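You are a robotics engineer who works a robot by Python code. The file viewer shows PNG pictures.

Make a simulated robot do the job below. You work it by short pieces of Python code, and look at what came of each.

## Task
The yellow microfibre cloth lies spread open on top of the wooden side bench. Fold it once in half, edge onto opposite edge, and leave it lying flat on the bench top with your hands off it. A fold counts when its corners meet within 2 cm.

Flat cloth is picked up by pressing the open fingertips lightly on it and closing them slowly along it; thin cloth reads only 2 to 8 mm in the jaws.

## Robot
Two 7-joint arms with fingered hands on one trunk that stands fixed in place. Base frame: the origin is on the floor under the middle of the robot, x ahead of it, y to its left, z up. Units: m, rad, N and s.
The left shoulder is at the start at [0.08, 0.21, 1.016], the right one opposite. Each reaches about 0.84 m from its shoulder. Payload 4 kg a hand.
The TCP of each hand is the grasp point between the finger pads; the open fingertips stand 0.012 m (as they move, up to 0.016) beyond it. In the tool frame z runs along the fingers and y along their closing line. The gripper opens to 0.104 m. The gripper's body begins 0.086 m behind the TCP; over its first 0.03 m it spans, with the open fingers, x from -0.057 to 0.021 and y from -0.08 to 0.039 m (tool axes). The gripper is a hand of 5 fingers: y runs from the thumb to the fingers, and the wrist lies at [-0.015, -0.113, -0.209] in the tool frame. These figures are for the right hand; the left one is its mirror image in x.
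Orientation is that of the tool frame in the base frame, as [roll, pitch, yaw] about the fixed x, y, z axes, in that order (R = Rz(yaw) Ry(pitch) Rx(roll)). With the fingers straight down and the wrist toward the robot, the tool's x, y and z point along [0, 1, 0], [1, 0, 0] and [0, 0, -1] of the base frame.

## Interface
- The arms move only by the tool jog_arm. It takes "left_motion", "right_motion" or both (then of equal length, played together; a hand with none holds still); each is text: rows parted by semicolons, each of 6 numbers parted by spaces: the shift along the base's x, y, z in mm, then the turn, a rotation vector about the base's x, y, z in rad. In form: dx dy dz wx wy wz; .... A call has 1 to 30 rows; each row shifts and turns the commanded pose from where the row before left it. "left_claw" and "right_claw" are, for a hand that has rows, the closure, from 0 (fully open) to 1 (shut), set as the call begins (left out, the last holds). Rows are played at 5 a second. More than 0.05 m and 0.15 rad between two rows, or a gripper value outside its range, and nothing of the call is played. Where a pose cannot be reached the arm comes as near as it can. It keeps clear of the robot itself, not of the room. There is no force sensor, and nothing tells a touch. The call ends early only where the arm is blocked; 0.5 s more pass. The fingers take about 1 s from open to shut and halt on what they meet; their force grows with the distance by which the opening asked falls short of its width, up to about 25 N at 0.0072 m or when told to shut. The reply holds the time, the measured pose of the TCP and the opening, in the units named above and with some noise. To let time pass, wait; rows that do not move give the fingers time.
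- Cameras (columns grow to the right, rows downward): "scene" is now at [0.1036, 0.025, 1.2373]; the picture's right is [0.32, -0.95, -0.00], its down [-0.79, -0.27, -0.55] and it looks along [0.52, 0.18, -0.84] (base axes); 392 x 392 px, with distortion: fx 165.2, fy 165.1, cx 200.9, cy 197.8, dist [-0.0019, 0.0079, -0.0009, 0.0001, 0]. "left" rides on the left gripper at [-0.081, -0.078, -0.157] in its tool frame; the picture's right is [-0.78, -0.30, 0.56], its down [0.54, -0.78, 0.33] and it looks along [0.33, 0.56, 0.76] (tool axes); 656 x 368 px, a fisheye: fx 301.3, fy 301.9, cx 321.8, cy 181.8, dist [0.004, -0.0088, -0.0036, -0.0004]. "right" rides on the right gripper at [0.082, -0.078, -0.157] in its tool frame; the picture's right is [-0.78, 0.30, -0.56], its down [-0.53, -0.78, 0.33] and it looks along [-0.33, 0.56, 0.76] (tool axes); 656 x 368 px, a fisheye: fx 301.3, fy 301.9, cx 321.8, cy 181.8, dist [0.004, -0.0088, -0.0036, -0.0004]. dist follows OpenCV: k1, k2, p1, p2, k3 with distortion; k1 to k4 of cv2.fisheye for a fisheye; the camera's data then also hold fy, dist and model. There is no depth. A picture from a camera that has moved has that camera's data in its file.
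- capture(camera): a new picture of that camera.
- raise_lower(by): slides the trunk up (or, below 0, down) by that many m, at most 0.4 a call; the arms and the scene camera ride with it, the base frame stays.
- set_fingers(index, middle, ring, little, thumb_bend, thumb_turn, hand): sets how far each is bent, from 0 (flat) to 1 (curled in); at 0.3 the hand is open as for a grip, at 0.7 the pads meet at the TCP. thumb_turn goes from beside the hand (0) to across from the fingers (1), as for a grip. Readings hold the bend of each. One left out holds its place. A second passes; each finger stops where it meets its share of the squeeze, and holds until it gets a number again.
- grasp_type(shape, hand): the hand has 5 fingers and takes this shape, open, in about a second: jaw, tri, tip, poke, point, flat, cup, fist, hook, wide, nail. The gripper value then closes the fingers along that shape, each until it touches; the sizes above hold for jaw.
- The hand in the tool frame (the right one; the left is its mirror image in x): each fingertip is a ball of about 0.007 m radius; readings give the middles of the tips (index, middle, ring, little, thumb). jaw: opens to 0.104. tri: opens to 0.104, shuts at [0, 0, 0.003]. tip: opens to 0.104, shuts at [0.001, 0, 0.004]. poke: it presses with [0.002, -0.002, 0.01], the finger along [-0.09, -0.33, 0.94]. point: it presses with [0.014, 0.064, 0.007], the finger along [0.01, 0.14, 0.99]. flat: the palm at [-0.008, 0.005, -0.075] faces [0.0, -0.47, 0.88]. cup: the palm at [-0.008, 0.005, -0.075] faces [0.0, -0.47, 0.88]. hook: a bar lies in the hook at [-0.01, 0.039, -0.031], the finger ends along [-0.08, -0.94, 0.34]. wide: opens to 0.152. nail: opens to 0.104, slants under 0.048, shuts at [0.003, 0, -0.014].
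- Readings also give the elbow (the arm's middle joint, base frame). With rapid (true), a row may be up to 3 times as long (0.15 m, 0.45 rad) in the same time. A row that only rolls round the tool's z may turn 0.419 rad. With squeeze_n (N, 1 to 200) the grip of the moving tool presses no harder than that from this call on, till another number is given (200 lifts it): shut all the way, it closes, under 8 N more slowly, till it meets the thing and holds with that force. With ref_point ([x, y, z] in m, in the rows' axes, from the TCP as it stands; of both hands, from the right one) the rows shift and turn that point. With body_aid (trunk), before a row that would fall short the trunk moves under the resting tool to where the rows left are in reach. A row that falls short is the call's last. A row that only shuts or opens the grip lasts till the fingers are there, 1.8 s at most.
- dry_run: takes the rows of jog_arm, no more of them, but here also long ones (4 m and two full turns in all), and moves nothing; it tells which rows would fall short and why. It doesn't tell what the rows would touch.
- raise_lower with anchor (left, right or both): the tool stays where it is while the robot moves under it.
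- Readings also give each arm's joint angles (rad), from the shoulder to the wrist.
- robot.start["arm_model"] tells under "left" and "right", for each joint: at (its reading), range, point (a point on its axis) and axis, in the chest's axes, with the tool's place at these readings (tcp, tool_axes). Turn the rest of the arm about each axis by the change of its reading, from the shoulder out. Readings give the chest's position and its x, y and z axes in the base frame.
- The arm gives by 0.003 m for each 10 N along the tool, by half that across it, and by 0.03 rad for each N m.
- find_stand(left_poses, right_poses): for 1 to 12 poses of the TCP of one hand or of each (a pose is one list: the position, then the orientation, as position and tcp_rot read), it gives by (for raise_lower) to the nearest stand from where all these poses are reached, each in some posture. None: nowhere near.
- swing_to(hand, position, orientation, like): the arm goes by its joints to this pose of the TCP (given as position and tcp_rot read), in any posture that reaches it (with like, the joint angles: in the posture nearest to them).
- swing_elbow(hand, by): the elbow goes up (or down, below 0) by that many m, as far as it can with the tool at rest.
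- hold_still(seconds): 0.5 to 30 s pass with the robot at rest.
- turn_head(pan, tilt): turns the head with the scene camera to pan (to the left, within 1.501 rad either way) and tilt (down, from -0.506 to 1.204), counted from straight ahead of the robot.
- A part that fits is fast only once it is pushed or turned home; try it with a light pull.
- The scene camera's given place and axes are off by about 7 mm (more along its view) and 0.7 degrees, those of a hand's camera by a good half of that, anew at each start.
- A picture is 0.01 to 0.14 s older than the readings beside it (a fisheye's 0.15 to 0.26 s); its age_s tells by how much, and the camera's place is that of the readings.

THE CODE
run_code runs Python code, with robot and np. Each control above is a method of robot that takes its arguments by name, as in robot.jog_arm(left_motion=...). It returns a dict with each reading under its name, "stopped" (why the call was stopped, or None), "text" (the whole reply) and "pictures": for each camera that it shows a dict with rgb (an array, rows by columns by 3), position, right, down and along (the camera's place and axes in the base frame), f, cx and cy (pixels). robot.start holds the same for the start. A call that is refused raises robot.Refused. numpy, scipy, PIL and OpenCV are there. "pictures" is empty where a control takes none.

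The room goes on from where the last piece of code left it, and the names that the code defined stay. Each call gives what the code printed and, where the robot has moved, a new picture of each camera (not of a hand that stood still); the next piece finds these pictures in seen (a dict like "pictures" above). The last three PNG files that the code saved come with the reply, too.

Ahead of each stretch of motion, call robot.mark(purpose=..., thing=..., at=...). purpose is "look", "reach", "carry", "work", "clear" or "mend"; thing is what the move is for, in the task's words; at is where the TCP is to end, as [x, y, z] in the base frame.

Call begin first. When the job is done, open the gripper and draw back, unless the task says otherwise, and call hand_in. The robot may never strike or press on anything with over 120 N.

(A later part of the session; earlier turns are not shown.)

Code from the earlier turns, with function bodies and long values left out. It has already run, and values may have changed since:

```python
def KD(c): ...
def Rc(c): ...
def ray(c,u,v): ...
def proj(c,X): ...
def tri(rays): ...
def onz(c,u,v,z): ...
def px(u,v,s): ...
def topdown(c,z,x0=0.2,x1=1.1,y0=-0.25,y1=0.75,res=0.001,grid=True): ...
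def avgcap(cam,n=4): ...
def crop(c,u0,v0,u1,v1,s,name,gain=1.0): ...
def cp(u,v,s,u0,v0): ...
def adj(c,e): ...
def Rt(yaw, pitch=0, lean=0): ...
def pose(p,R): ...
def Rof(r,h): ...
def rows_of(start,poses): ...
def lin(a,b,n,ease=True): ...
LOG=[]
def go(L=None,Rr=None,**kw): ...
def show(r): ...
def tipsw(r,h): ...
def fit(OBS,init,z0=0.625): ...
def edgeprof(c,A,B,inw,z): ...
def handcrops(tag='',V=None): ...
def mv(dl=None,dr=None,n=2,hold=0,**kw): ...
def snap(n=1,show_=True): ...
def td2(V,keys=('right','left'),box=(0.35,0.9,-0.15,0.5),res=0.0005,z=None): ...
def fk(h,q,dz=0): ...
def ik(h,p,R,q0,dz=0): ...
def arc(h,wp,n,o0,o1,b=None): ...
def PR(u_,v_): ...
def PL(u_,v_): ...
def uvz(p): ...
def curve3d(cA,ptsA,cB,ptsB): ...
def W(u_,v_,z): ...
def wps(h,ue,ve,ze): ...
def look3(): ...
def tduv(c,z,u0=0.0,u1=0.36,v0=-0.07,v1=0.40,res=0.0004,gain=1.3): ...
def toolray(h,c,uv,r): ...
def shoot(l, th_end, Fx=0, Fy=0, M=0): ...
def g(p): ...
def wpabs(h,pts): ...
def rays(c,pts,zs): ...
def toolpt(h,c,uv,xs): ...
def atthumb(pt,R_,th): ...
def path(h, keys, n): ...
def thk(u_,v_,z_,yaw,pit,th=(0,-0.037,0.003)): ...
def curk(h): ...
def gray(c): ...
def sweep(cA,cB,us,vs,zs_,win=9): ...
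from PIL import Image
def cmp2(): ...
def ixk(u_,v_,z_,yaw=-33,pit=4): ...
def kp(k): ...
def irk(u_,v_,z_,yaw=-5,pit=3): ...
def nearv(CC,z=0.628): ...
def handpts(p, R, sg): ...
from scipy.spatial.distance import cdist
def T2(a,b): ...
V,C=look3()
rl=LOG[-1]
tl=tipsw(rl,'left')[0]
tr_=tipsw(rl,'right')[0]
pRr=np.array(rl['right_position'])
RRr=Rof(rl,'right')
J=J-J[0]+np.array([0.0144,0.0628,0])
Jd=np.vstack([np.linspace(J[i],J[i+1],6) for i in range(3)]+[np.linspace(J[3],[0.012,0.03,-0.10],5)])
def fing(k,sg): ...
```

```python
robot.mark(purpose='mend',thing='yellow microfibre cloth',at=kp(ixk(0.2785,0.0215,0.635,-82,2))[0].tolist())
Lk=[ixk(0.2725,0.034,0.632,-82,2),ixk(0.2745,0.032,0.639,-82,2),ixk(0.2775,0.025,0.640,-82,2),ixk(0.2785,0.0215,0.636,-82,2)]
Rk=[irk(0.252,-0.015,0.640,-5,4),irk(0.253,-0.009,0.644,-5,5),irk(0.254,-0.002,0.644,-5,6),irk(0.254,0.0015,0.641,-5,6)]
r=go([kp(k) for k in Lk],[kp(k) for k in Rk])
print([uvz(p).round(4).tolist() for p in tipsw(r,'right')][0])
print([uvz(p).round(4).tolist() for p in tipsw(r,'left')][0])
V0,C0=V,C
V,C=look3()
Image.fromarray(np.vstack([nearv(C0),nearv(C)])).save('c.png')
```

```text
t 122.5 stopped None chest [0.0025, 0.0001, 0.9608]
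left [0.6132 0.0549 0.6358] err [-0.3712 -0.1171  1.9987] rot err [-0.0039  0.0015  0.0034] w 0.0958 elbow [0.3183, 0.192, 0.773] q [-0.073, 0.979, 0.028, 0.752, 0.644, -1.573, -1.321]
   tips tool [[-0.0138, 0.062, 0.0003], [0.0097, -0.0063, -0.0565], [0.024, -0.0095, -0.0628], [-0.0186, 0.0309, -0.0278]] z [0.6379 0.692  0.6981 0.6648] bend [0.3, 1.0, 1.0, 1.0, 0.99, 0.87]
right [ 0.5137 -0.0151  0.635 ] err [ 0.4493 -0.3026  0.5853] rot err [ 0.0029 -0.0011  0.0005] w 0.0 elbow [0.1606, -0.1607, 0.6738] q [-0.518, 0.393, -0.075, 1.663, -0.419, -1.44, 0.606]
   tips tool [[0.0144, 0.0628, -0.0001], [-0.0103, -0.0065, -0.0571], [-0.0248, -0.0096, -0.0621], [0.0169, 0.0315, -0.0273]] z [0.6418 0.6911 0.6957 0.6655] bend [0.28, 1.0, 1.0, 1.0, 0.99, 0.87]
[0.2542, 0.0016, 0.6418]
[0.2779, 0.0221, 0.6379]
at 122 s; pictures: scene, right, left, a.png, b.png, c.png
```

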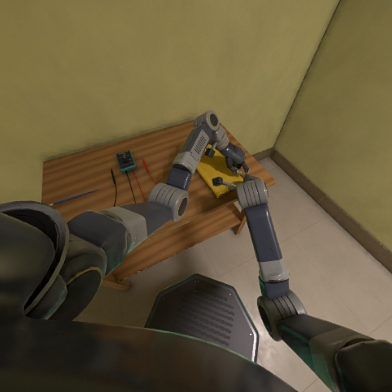

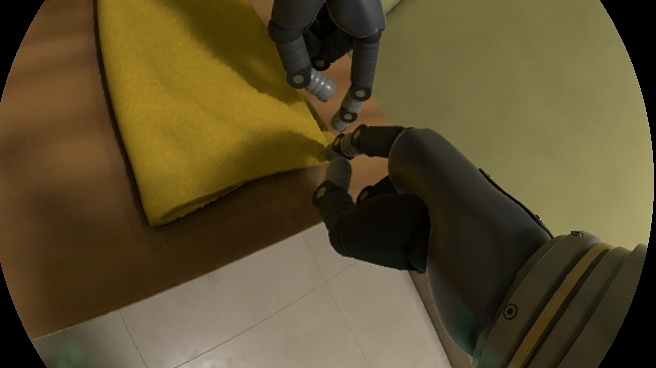

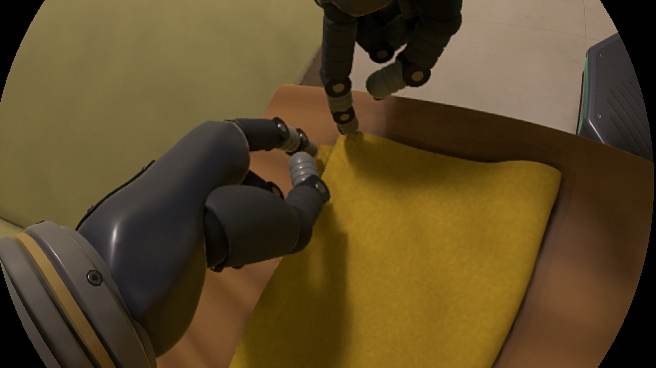

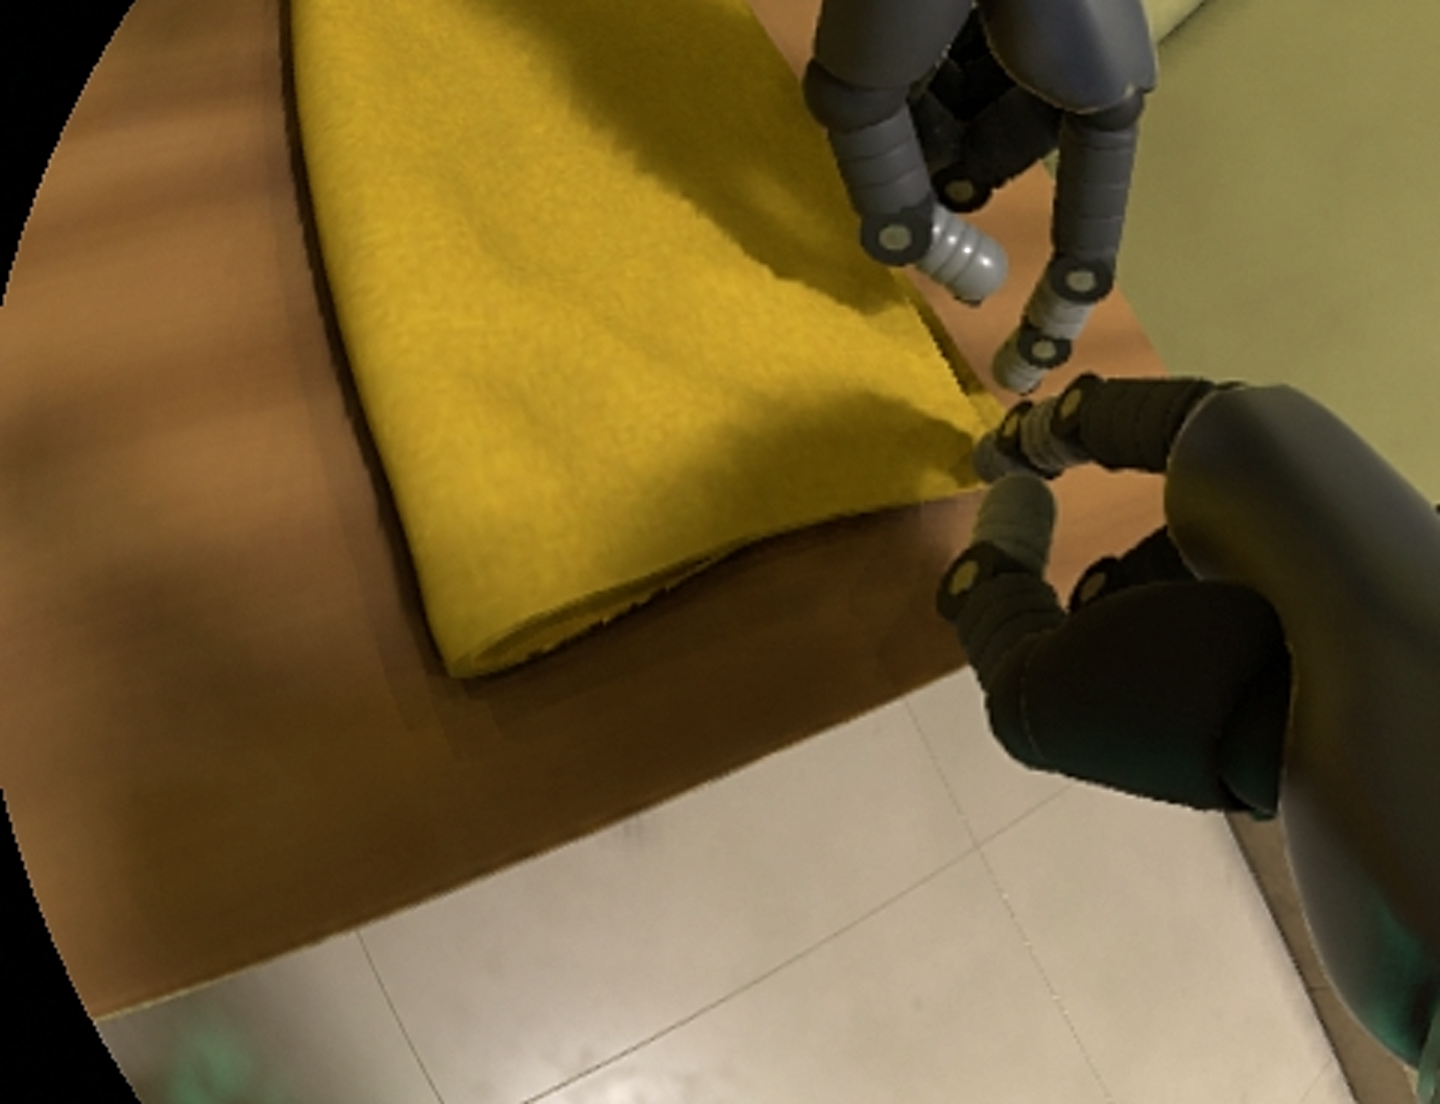

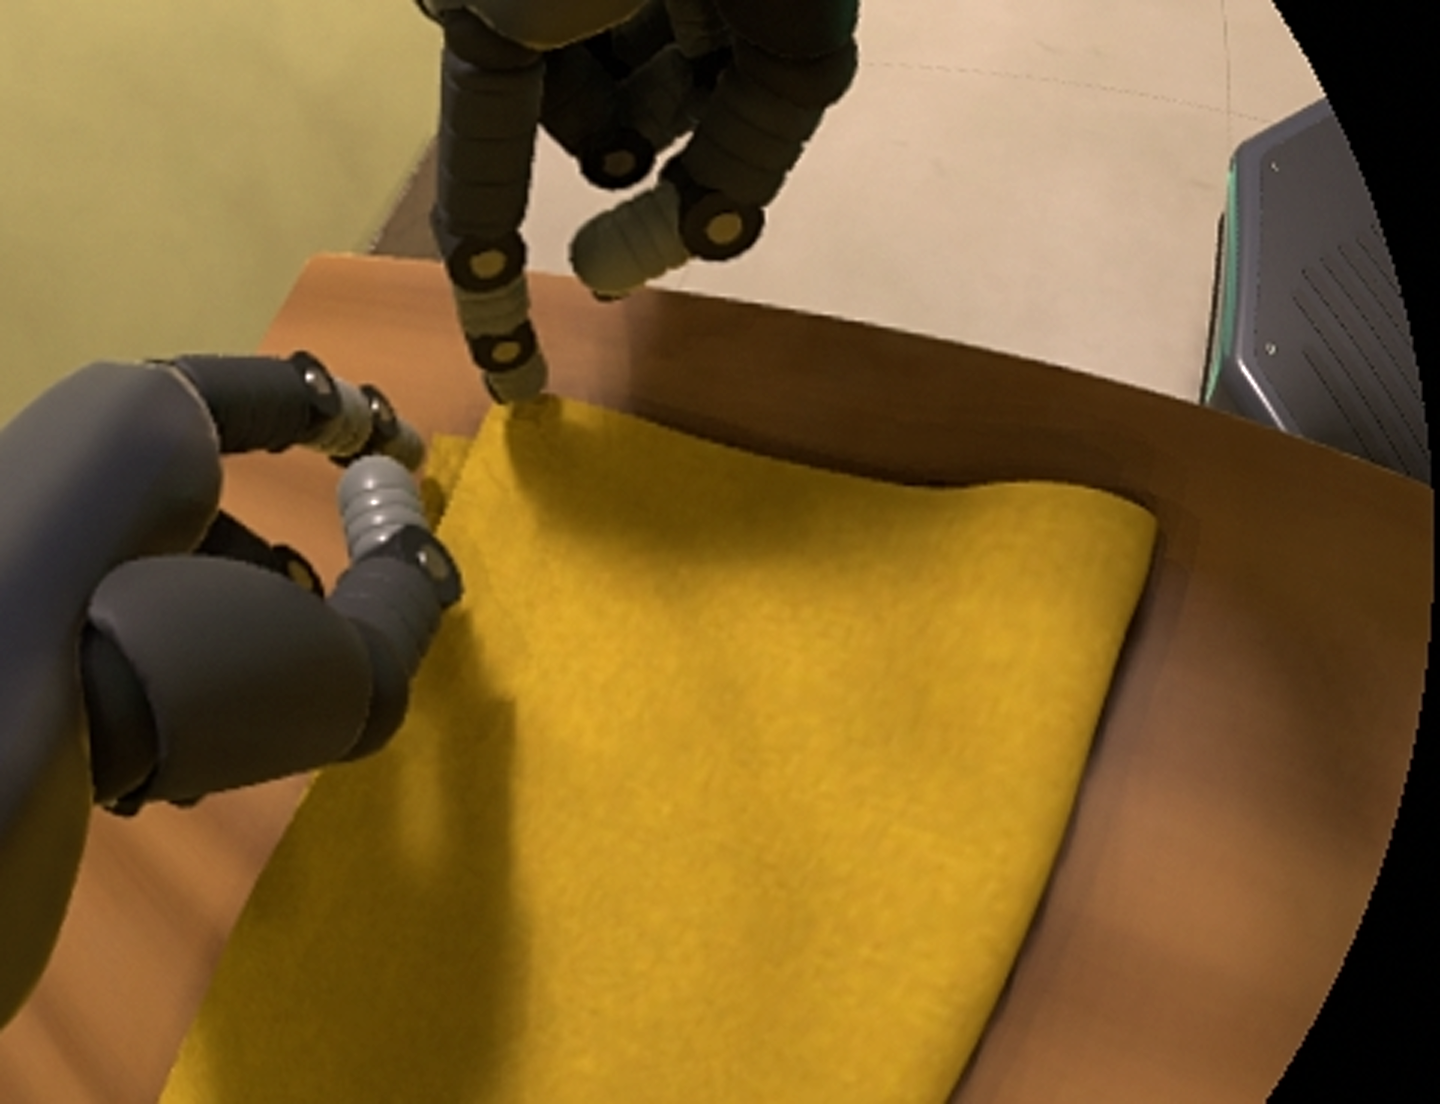

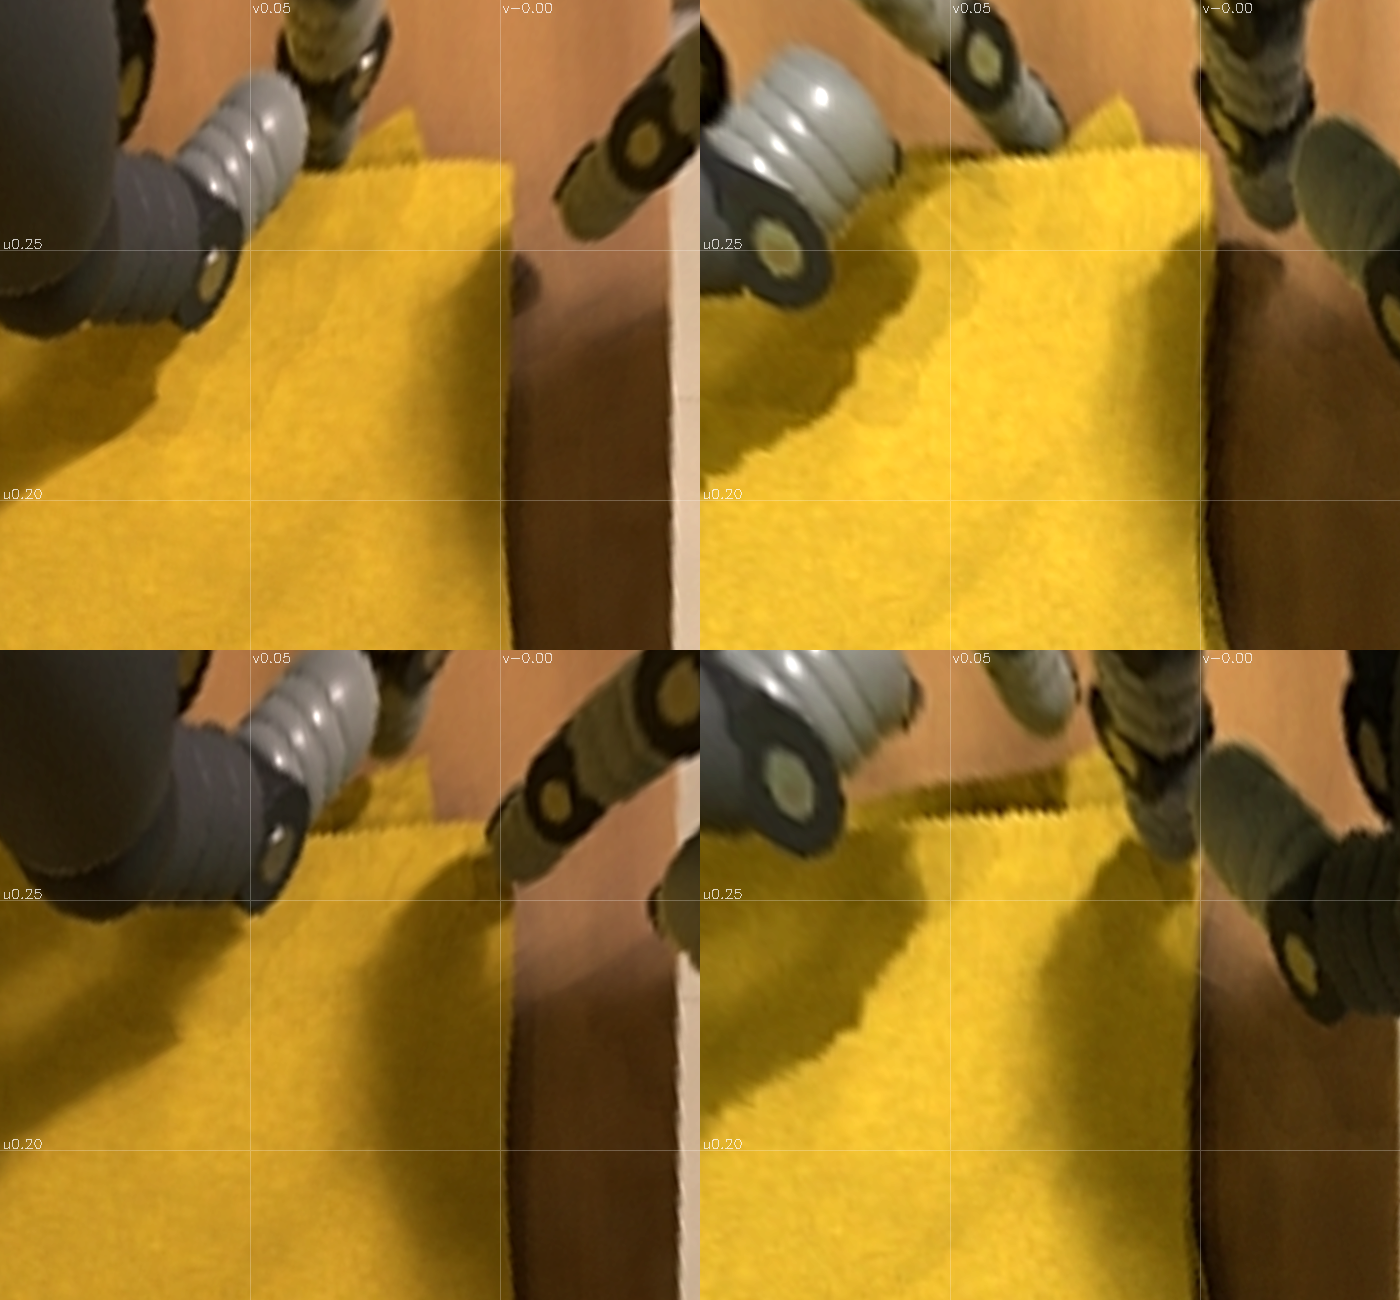

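```python
rl=LOG[-1]
print('left cam tip'); rays(C['left'],[PL(402,445)],[0.6379]); print('bottom'); rays(C['left'],[PL(433,434),PL(470,438),PL(423,478)],[0.6235,0.625]); print('top'); rays(C['left'],[PL(492,408),PL(550,395),PL(620,413)],[0.628,0.630]); print('R tip'); rays(C['left'],[PL(518,378)],[0.6418])
print('right cam L tip'); rays(C['right'],[PR(1018,367)],[0.6379]); print('bottom'); rays(C['right'],[PR(1007,408),PR(985,390),PR(955,350)],[0.6235,0.625]); print('top'); rays(C['right'],[PR(982,428),PR(980,490),PR(920,500)],[0.628,0.630]); print('R tip');rays(C['right'],[PR(995,458)],[0.6418])
print(T2((1018,367),(402,445)),T2((995,458),(518,378)))
```

```text
left cam tip
   [[0.277, 0.023, 0.638]]
bottom
   [[0.284, 0.014, 0.624], [0.282, 0.014, 0.625]]
   [[0.271, 0.012, 0.624], [0.27, 0.013, 0.625]]
   [[0.279, 0.026, 0.624], [0.278, 0.026, 0.625]]
top
   [[0.265, 0.004, 0.628], [0.263, 0.005, 0.63]]
   [[0.25, -0.002, 0.628], [0.249, -0.002, 0.63]]
   [[0.23, -0.002, 0.628], [0.229, -0.001, 0.63]]
R tip
   [[0.249, 0.001, 0.642]]
right cam L tip
   [[0.282, 0.028, 0.638]]
bottom
   [[0.287, 0.023, 0.624], [0.285, 0.022, 0.625]]
   [[0.282, 0.03, 0.624], [0.28, 0.029, 0.625]]
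   [[0.278, 0.044, 0.624], [0.277, 0.043, 0.625]]
top
   [[0.268, 0.016, 0.628], [0.266, 0.016, 0.63]]
   [[0.256, -0.0, 0.628], [0.254, -0.001, 0.63]]
   [[0.236, 0.001, 0.628], [0.234, 0.0, 0.63]]
R tip
   [[0.251, 0.002, 0.642]]
(array([0.2699, 0.0241, 0.6456]), [0.0011, 0.0011]) (array([0.2478, 0.0015, 0.6442]), [0.0005, 0.0005])
at 122 s; pictures: none, as the robot has not moved
```

```python
robot.mark(purpose='mend',thing='yellow microfibre cloth',at=kp(irk(0.268,0.0025,0.6265,-5,6))[0].tolist())
Lk=[ixk(0.2775,0.0195,0.631,-82,2),ixk(0.2772,0.019,0.6275,-82,2),ixk(0.2772,0.019,0.6255,-82,2)]
Rk=[irk(0.256,0.0022,0.638,-5,6),irk(0.256,0.0025,0.634,-5,6),irk(0.256,0.0025,0.629,-5,6),irk(0.256,0.0025,0.6265,-5,6)]+[irk(0.256+0.0024*i,0.0025,0.6265,-5,6) for i in range(1,6)]
Lk+=[Lk[-1]]*(len(Rk)-len(Lk))
r=go([kp(k) for k in Lk],[kp(k) for k in Rk])
print([uvz(p).round(4).tolist() for p in tipsw(r,'right')][0])
print([uvz(p).round(4).tolist() for p in tipsw(r,'left')][0])
V0,C0=V,C
V,C=look3()
def nearw(CC,z=0.628):
    return np.hstack([tduv(CC['left'],z,u0=0.09,u1=0.30,v0=-0.04,v1=0.12,res=0.00025,gain=1.4),tduv(CC['right'],z,u0=0.09,u1=0.30,v0=-0.04,v1=0.12,res=0.00025,gain=1.6)])
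Image.fromarray(np.vstack([nearw(C0),nearw(C)])).save('c.png')
```

```text
t 124.6 stopped None chest [0.0018, 0.0002, 0.9608]
left [0.6117 0.0544 0.627 ] err [0.8158 0.2315 3.6987] rot err [-0.0056 -0.0008  0.0054] w 0.0 elbow [0.3149, 0.191, 0.7688] q [-0.073, 0.958, 0.03, 0.752, 0.648, -1.553, -1.333]
   tips tool [[-0.0145, 0.0629, -0.0004], [0.0097, -0.0063, -0.0565], [0.024, -0.0095, -0.0628], [-0.0186, 0.0309, -0.0278]] z [0.63   0.6832 0.6894 0.656 ] bend [0.28, 1.0, 1.0, 1.0, 0.99, 0.87]
right [ 0.524  -0.0231  0.6218] err [0.1427 0.8898 1.8853] rot err [ 0.0063 -0.0084  0.0064] w 0.0959 elbow [0.1626, -0.1687, 0.6751] q [-0.489, 0.377, -0.063, 1.63, -0.407, -1.372, 0.59]
   tips tool [[0.0138, 0.062, 0.0002], [-0.0103, -0.0065, -0.0571], [-0.0248, -0.0096, -0.0621], [0.0169, 0.0315, -0.0273]] z [0.6287 0.6777 0.6823 0.6526] bend [0.29, 1.0, 1.0, 1.0, 0.99, 0.87]
[0.2666, 0.0025, 0.6287]
[0.2775, 0.0197, 0.63]
at 125 s; pictures: scene, right, left, a.png, b.png, c.png
```

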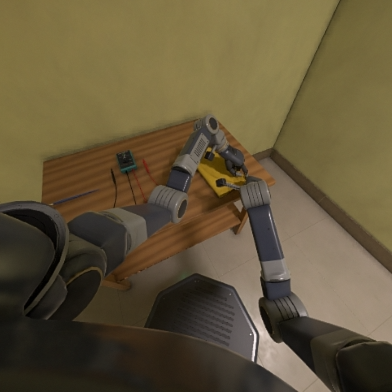

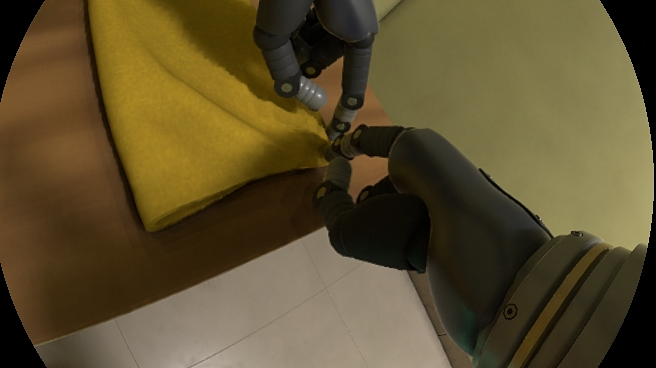

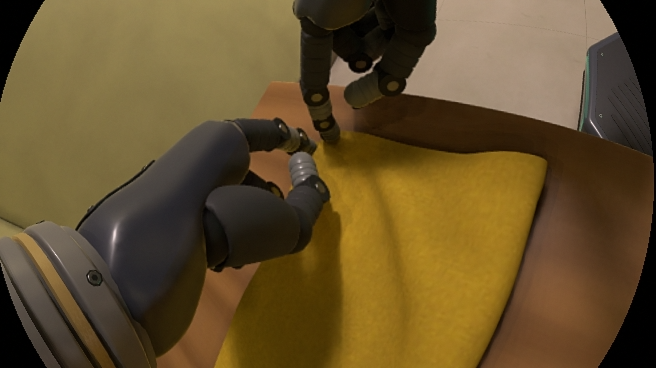

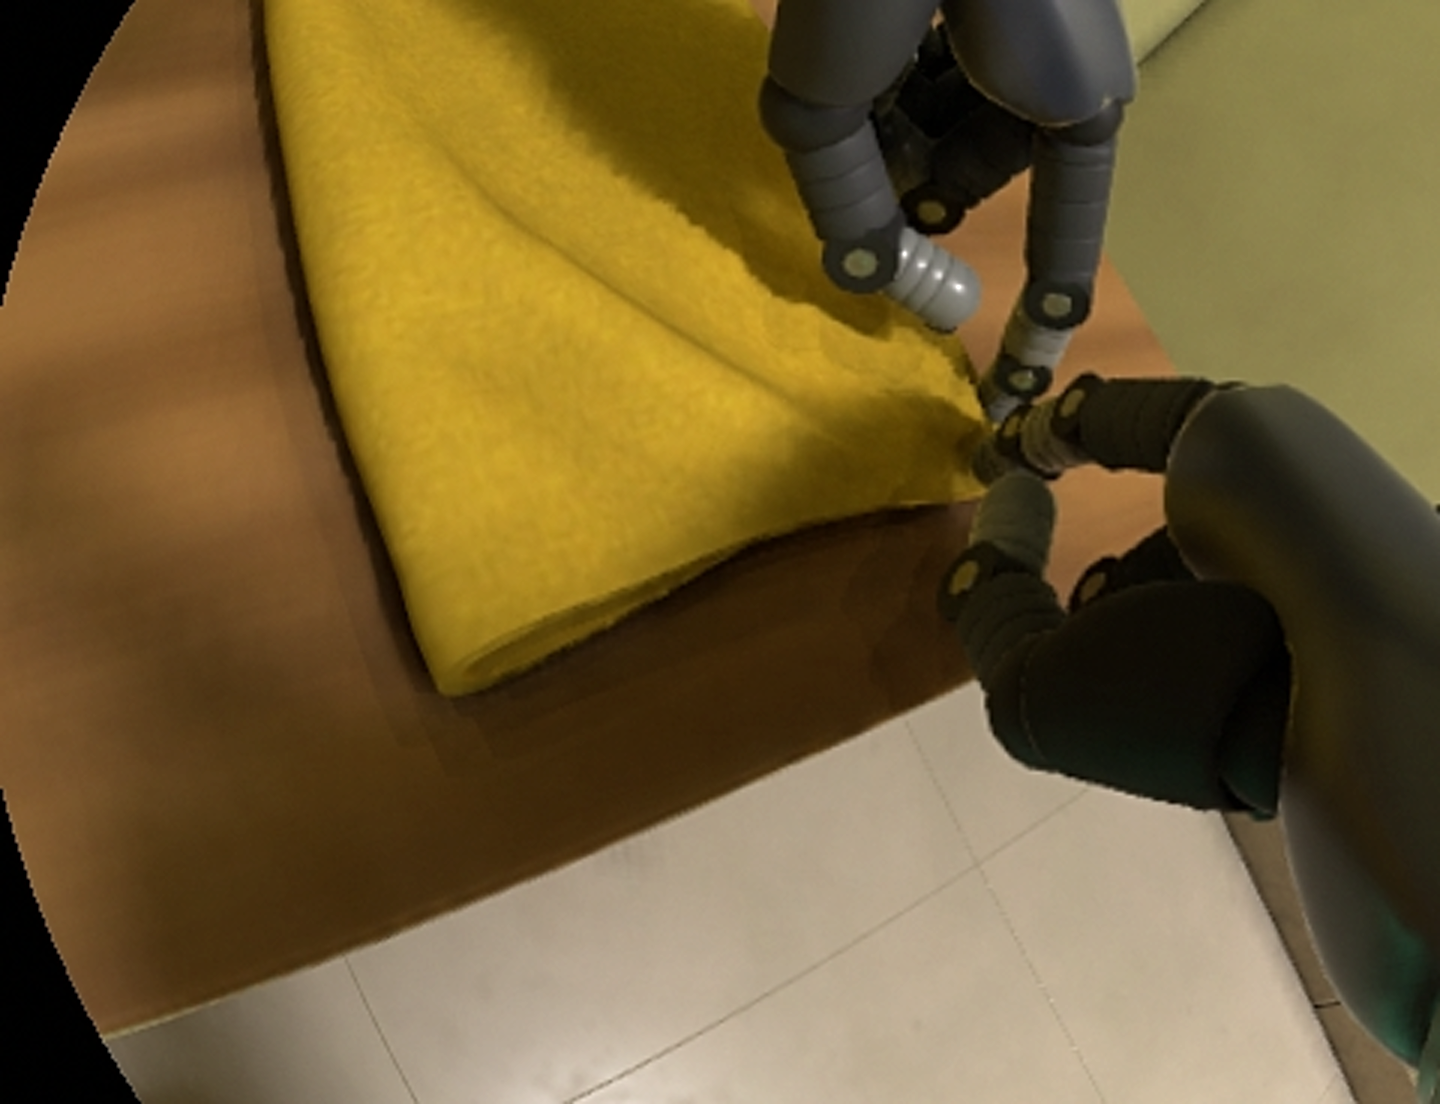

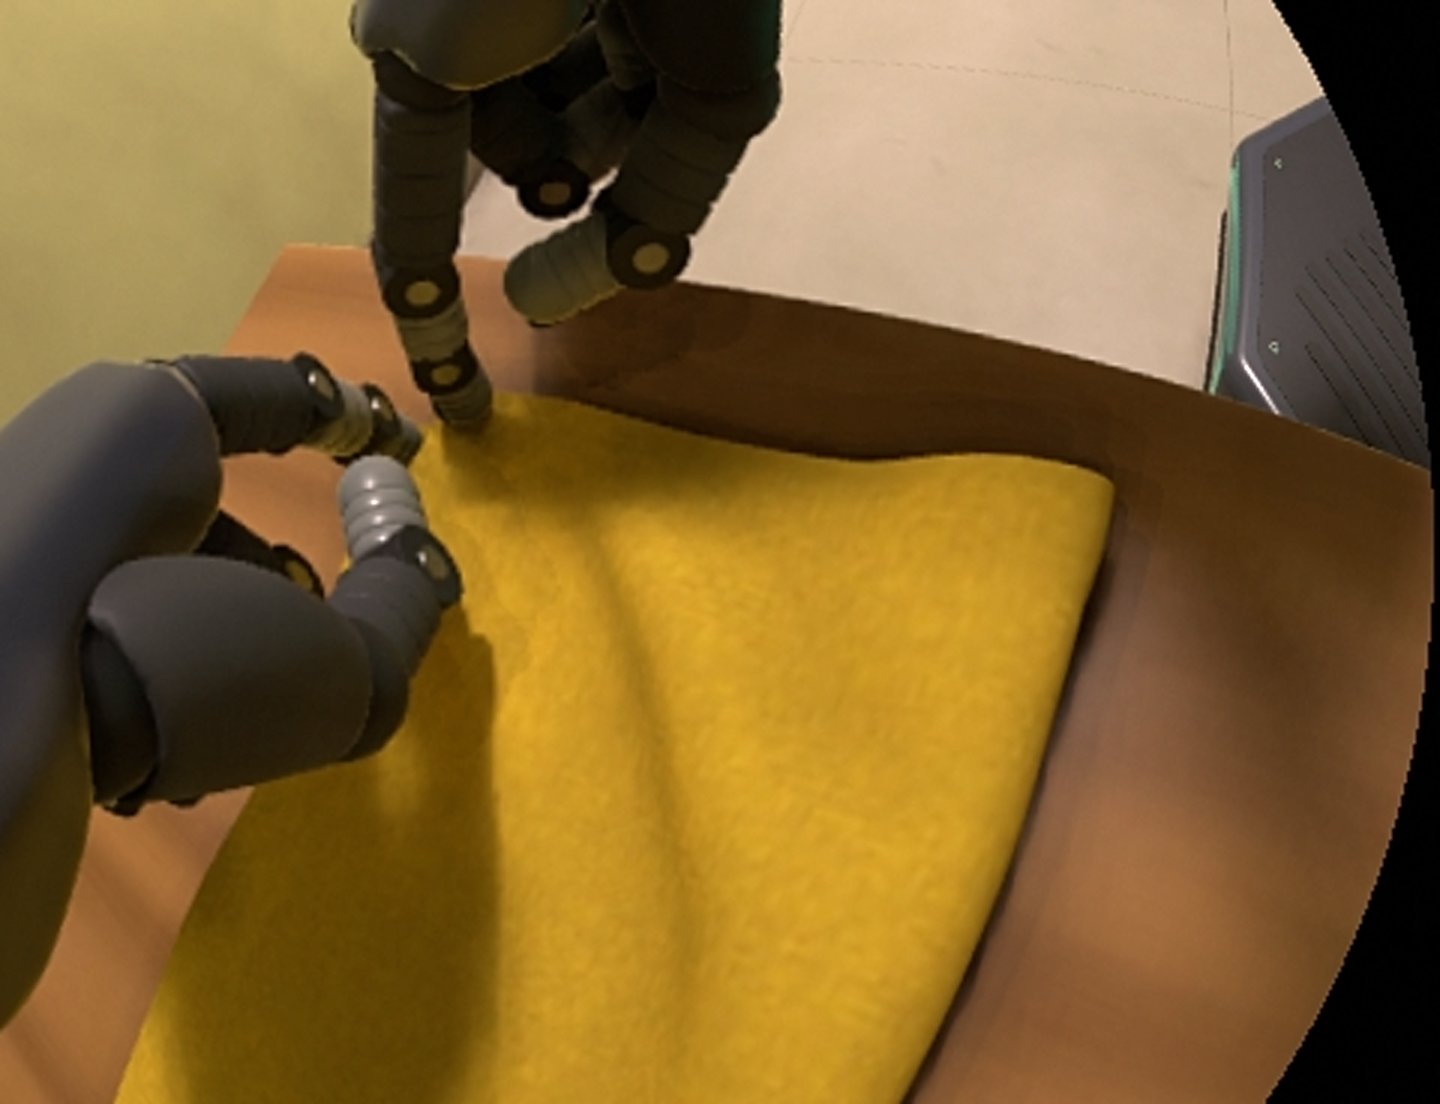

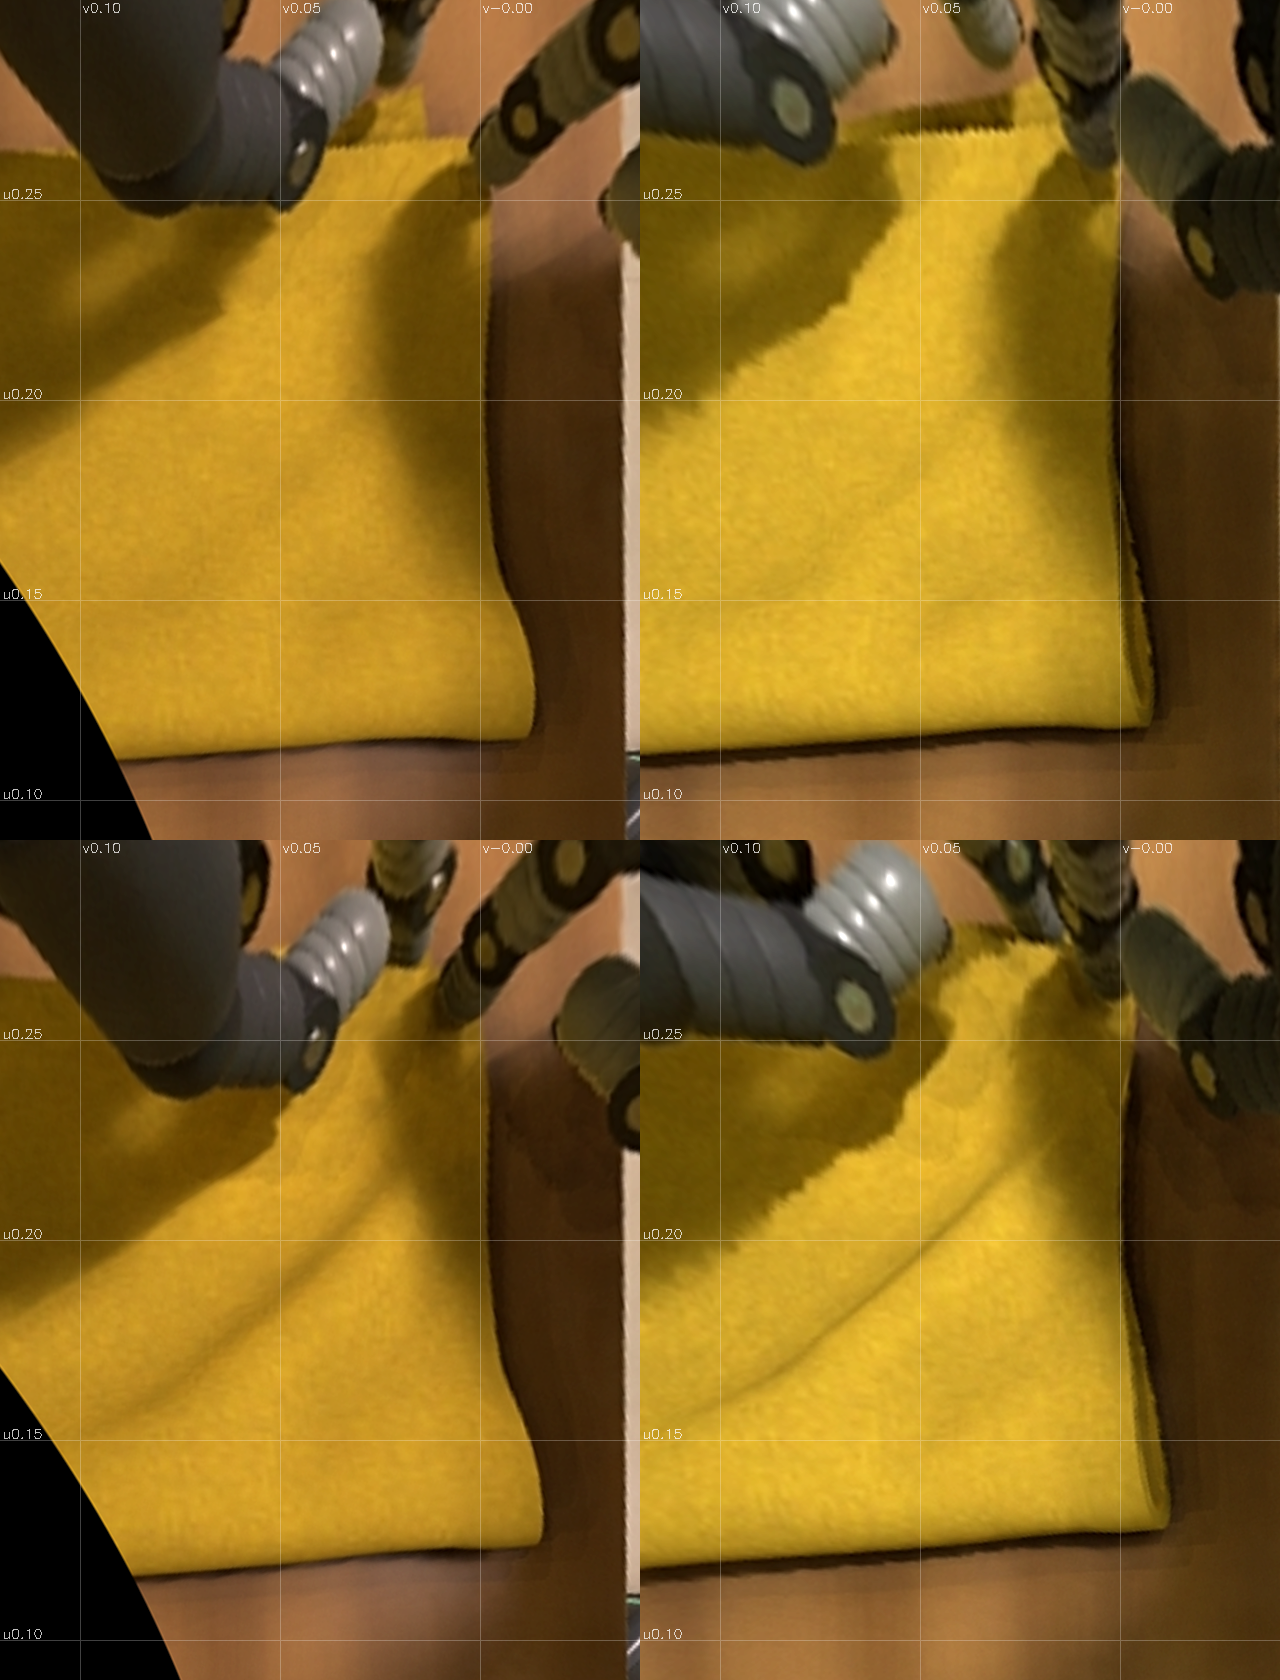

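```python
crop(V['left'],285,105,365,185,12,'a.png',2.0); crop(V['right'],130,110,360,250,6,'b.png',1.9); crop(V0['right'],130,110,360,250,6,'c.png',1.9)
```

```text
at 125 s; pictures: a.png, b.png, c.png
```

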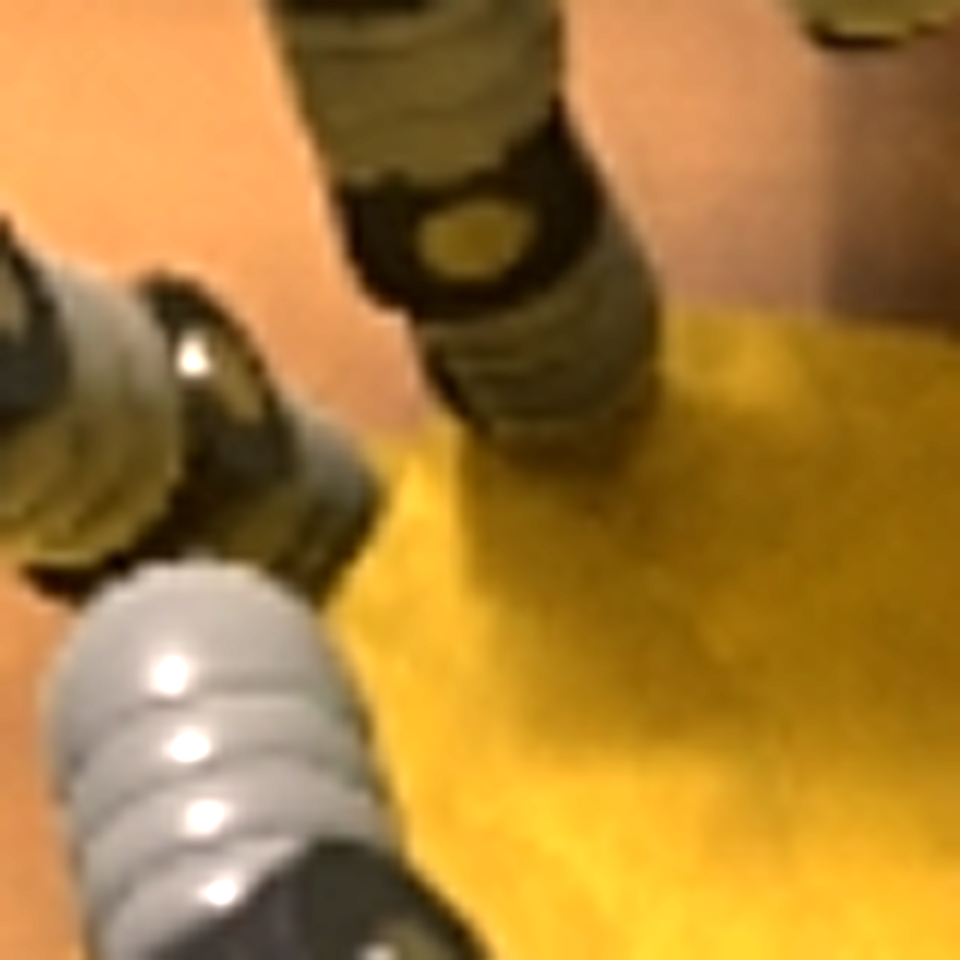

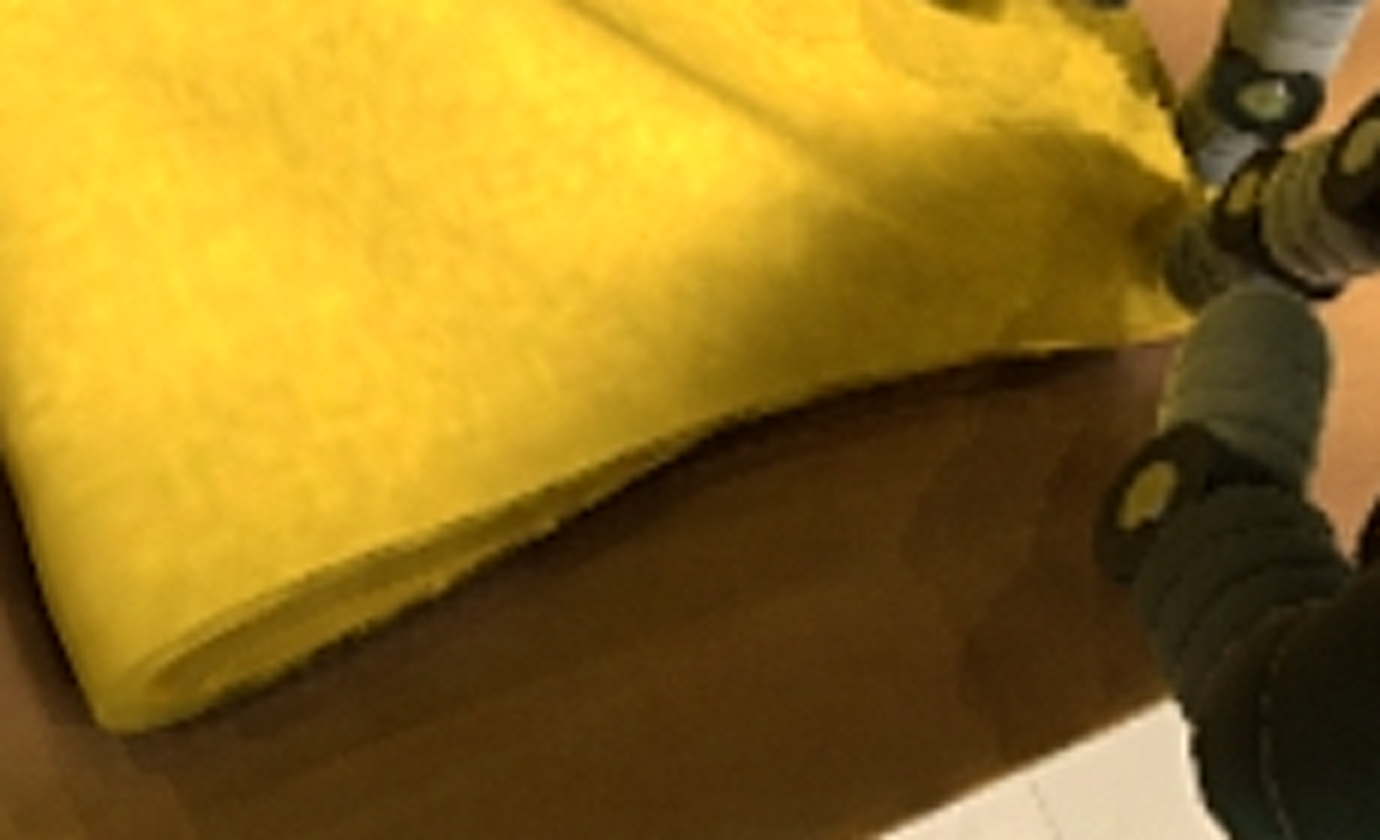

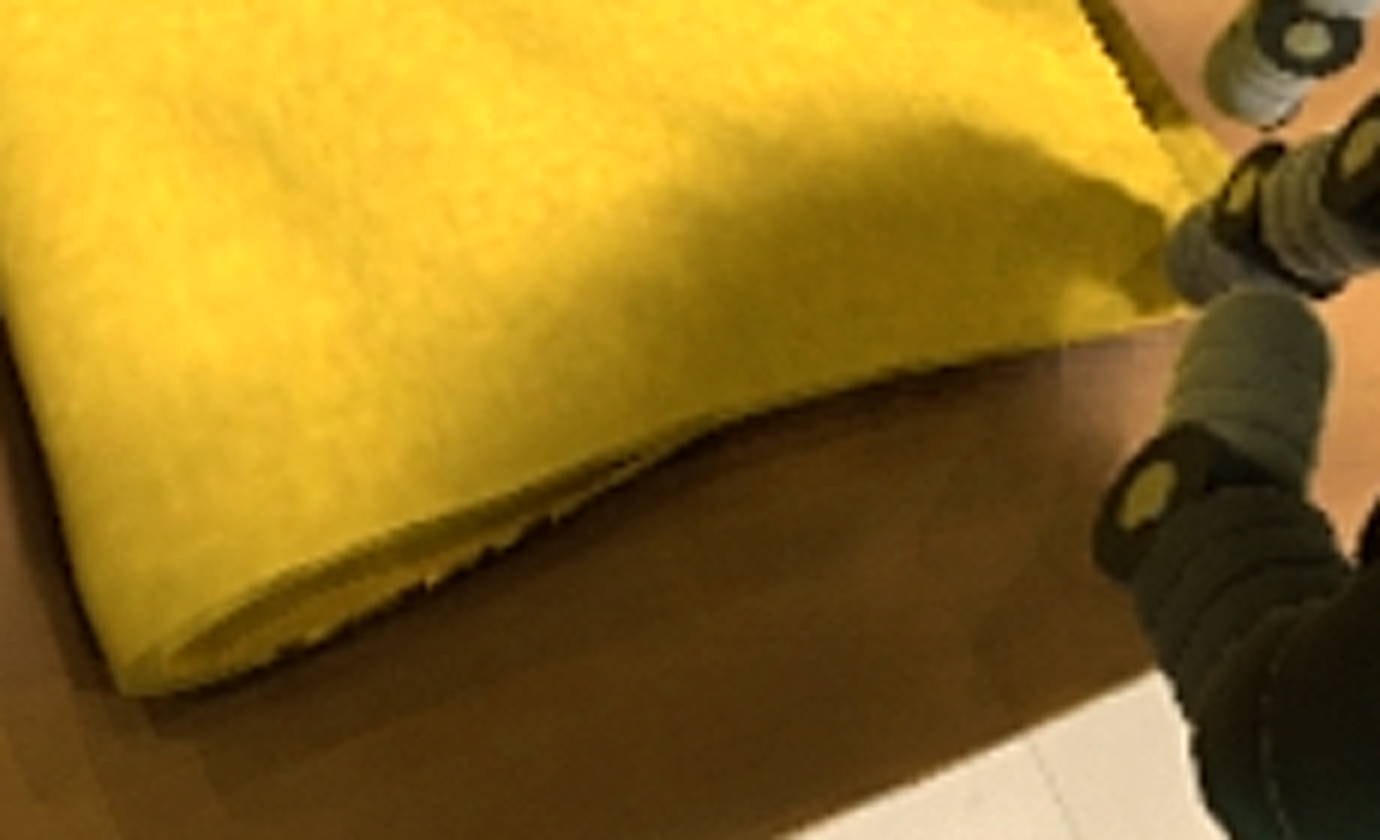

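```python
robot.mark(purpose='mend',thing='yellow microfibre cloth',at=kp(irk(0.2765,0.0005,0.6265,-5,6))[0].tolist())
Rk=[irk(0.268+0.0022*i,0.0025-0.0006*i,0.6265,-5,6) for i in range(1,5)]
r=go(None,[kp(k) for k in Rk])
print([uvz(p).round(4).tolist() for p in tipsw(r,'right')][0])
print([uvz(p).round(4).tolist() for p in tipsw(r,'left')][0])
V0,C0=V,C
V1,C1=look3()
robot.mark(purpose='mend',thing='yellow microfibre cloth',at=kp(irk(0.262,-0.018,0.636,-5,6))[0].tolist())
Rk=[irk(0.2768,-0.0002,0.631,-5,6),irk(0.2768,-0.001,0.639,-5,6),irk(0.274,-0.007,0.643,-5,6),irk(0.267,-0.015,0.642,-5,6),irk(0.262,-0.018,0.636,-5,6)]
r=go(None,[kp(k) for k in Rk])
V,C=look3()
Image.fromarray(np.vstack([nearw(C1),nearw(C)])).save('c.png')
```

```text
t 125.7 stopped None chest [0.0019, 0.0001, 0.9608]
left [0.6115 0.0542 0.6266] err [0.6158 0.0315 3.2987] rot err [-0.0056 -0.0008  0.0054] w 0.096 elbow [0.3149, 0.191, 0.7688] q [-0.073, 0.956, 0.03, 0.752, 0.648, -1.553, -1.333]
   tips tool [[-0.0138, 0.0634, -0.0013], [0.0097, -0.0063, -0.0565], [0.024, -0.0095, -0.0628], [-0.0186, 0.0309, -0.0278]] z [0.6305 0.6828 0.689  0.6556] bend [0.29, 1.0, 1.0, 1.0, 0.99, 0.87]
right [ 0.5288 -0.0318  0.6222] err [0.4172 0.1094 2.2853] rot err [ 0.0064 -0.0074  0.0084] w 0.0959 elbow [0.1635, -0.1712, 0.6729] q [-0.469, 0.374, -0.054, 1.632, -0.391, -1.361, 0.564]
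   tips tool [[0.0141, 0.0628, -0.0006], [-0.0103, -0.0065, -0.0571], [-0.0248, -0.0096, -0.0621], [0.0169, 0.0315, -0.0273]] z [0.6299 0.6781 0.6827 0.653 ] bend [0.29, 1.0, 1.0, 1.0, 0.99, 0.87]
[0.2764, 0.0005, 0.6299]
[0.2783, 0.0197, 0.6305]
t 127.3 stopped None chest [0.0021, -0.0001, 0.9608]
left [0.6117 0.0543 0.627 ] err [0.8158 0.1315 3.6987] rot err [-0.0086 -0.0012  0.0014] w 0.096 elbow [0.3149, 0.191, 0.7688] q [-0.073, 0.958, 0.03, 0.754, 0.649, -1.555, -1.333]
   tips tool [[-0.0137, 0.0618, 0.0001], [0.0097, -0.0063, -0.0565], [0.024, -0.0095, -0.0628], [-0.0186, 0.0309, -0.0278]] z [0.6296 0.6832 0.6893 0.6561] bend [0.29, 1.0, 1.0, 1.0, 0.99, 0.87]
right [ 0.5055 -0.0344  0.6291] err [ 0.381  -0.1571 -0.3147] rot err [ 0.0037 -0.0032  0.0015] w 0.0 elbow [0.151, -0.1763, 0.667] q [-0.487, 0.33, -0.065, 1.724, -0.403, -1.424, 0.571]
   tips tool [[0.014, 0.0613, 0.0012], [-0.0103, -0.0065, -0.0571], [-0.0248, -0.0096, -0.0621], [0.0169, 0.0315, -0.0273]] z [0.6345 0.6851 0.6897 0.6597] bend [0.29, 1.0, 1.0, 1.0, 0.99, 0.87]
at 127 s; pictures: scene, right, left, a.png, b.png, c.png
```

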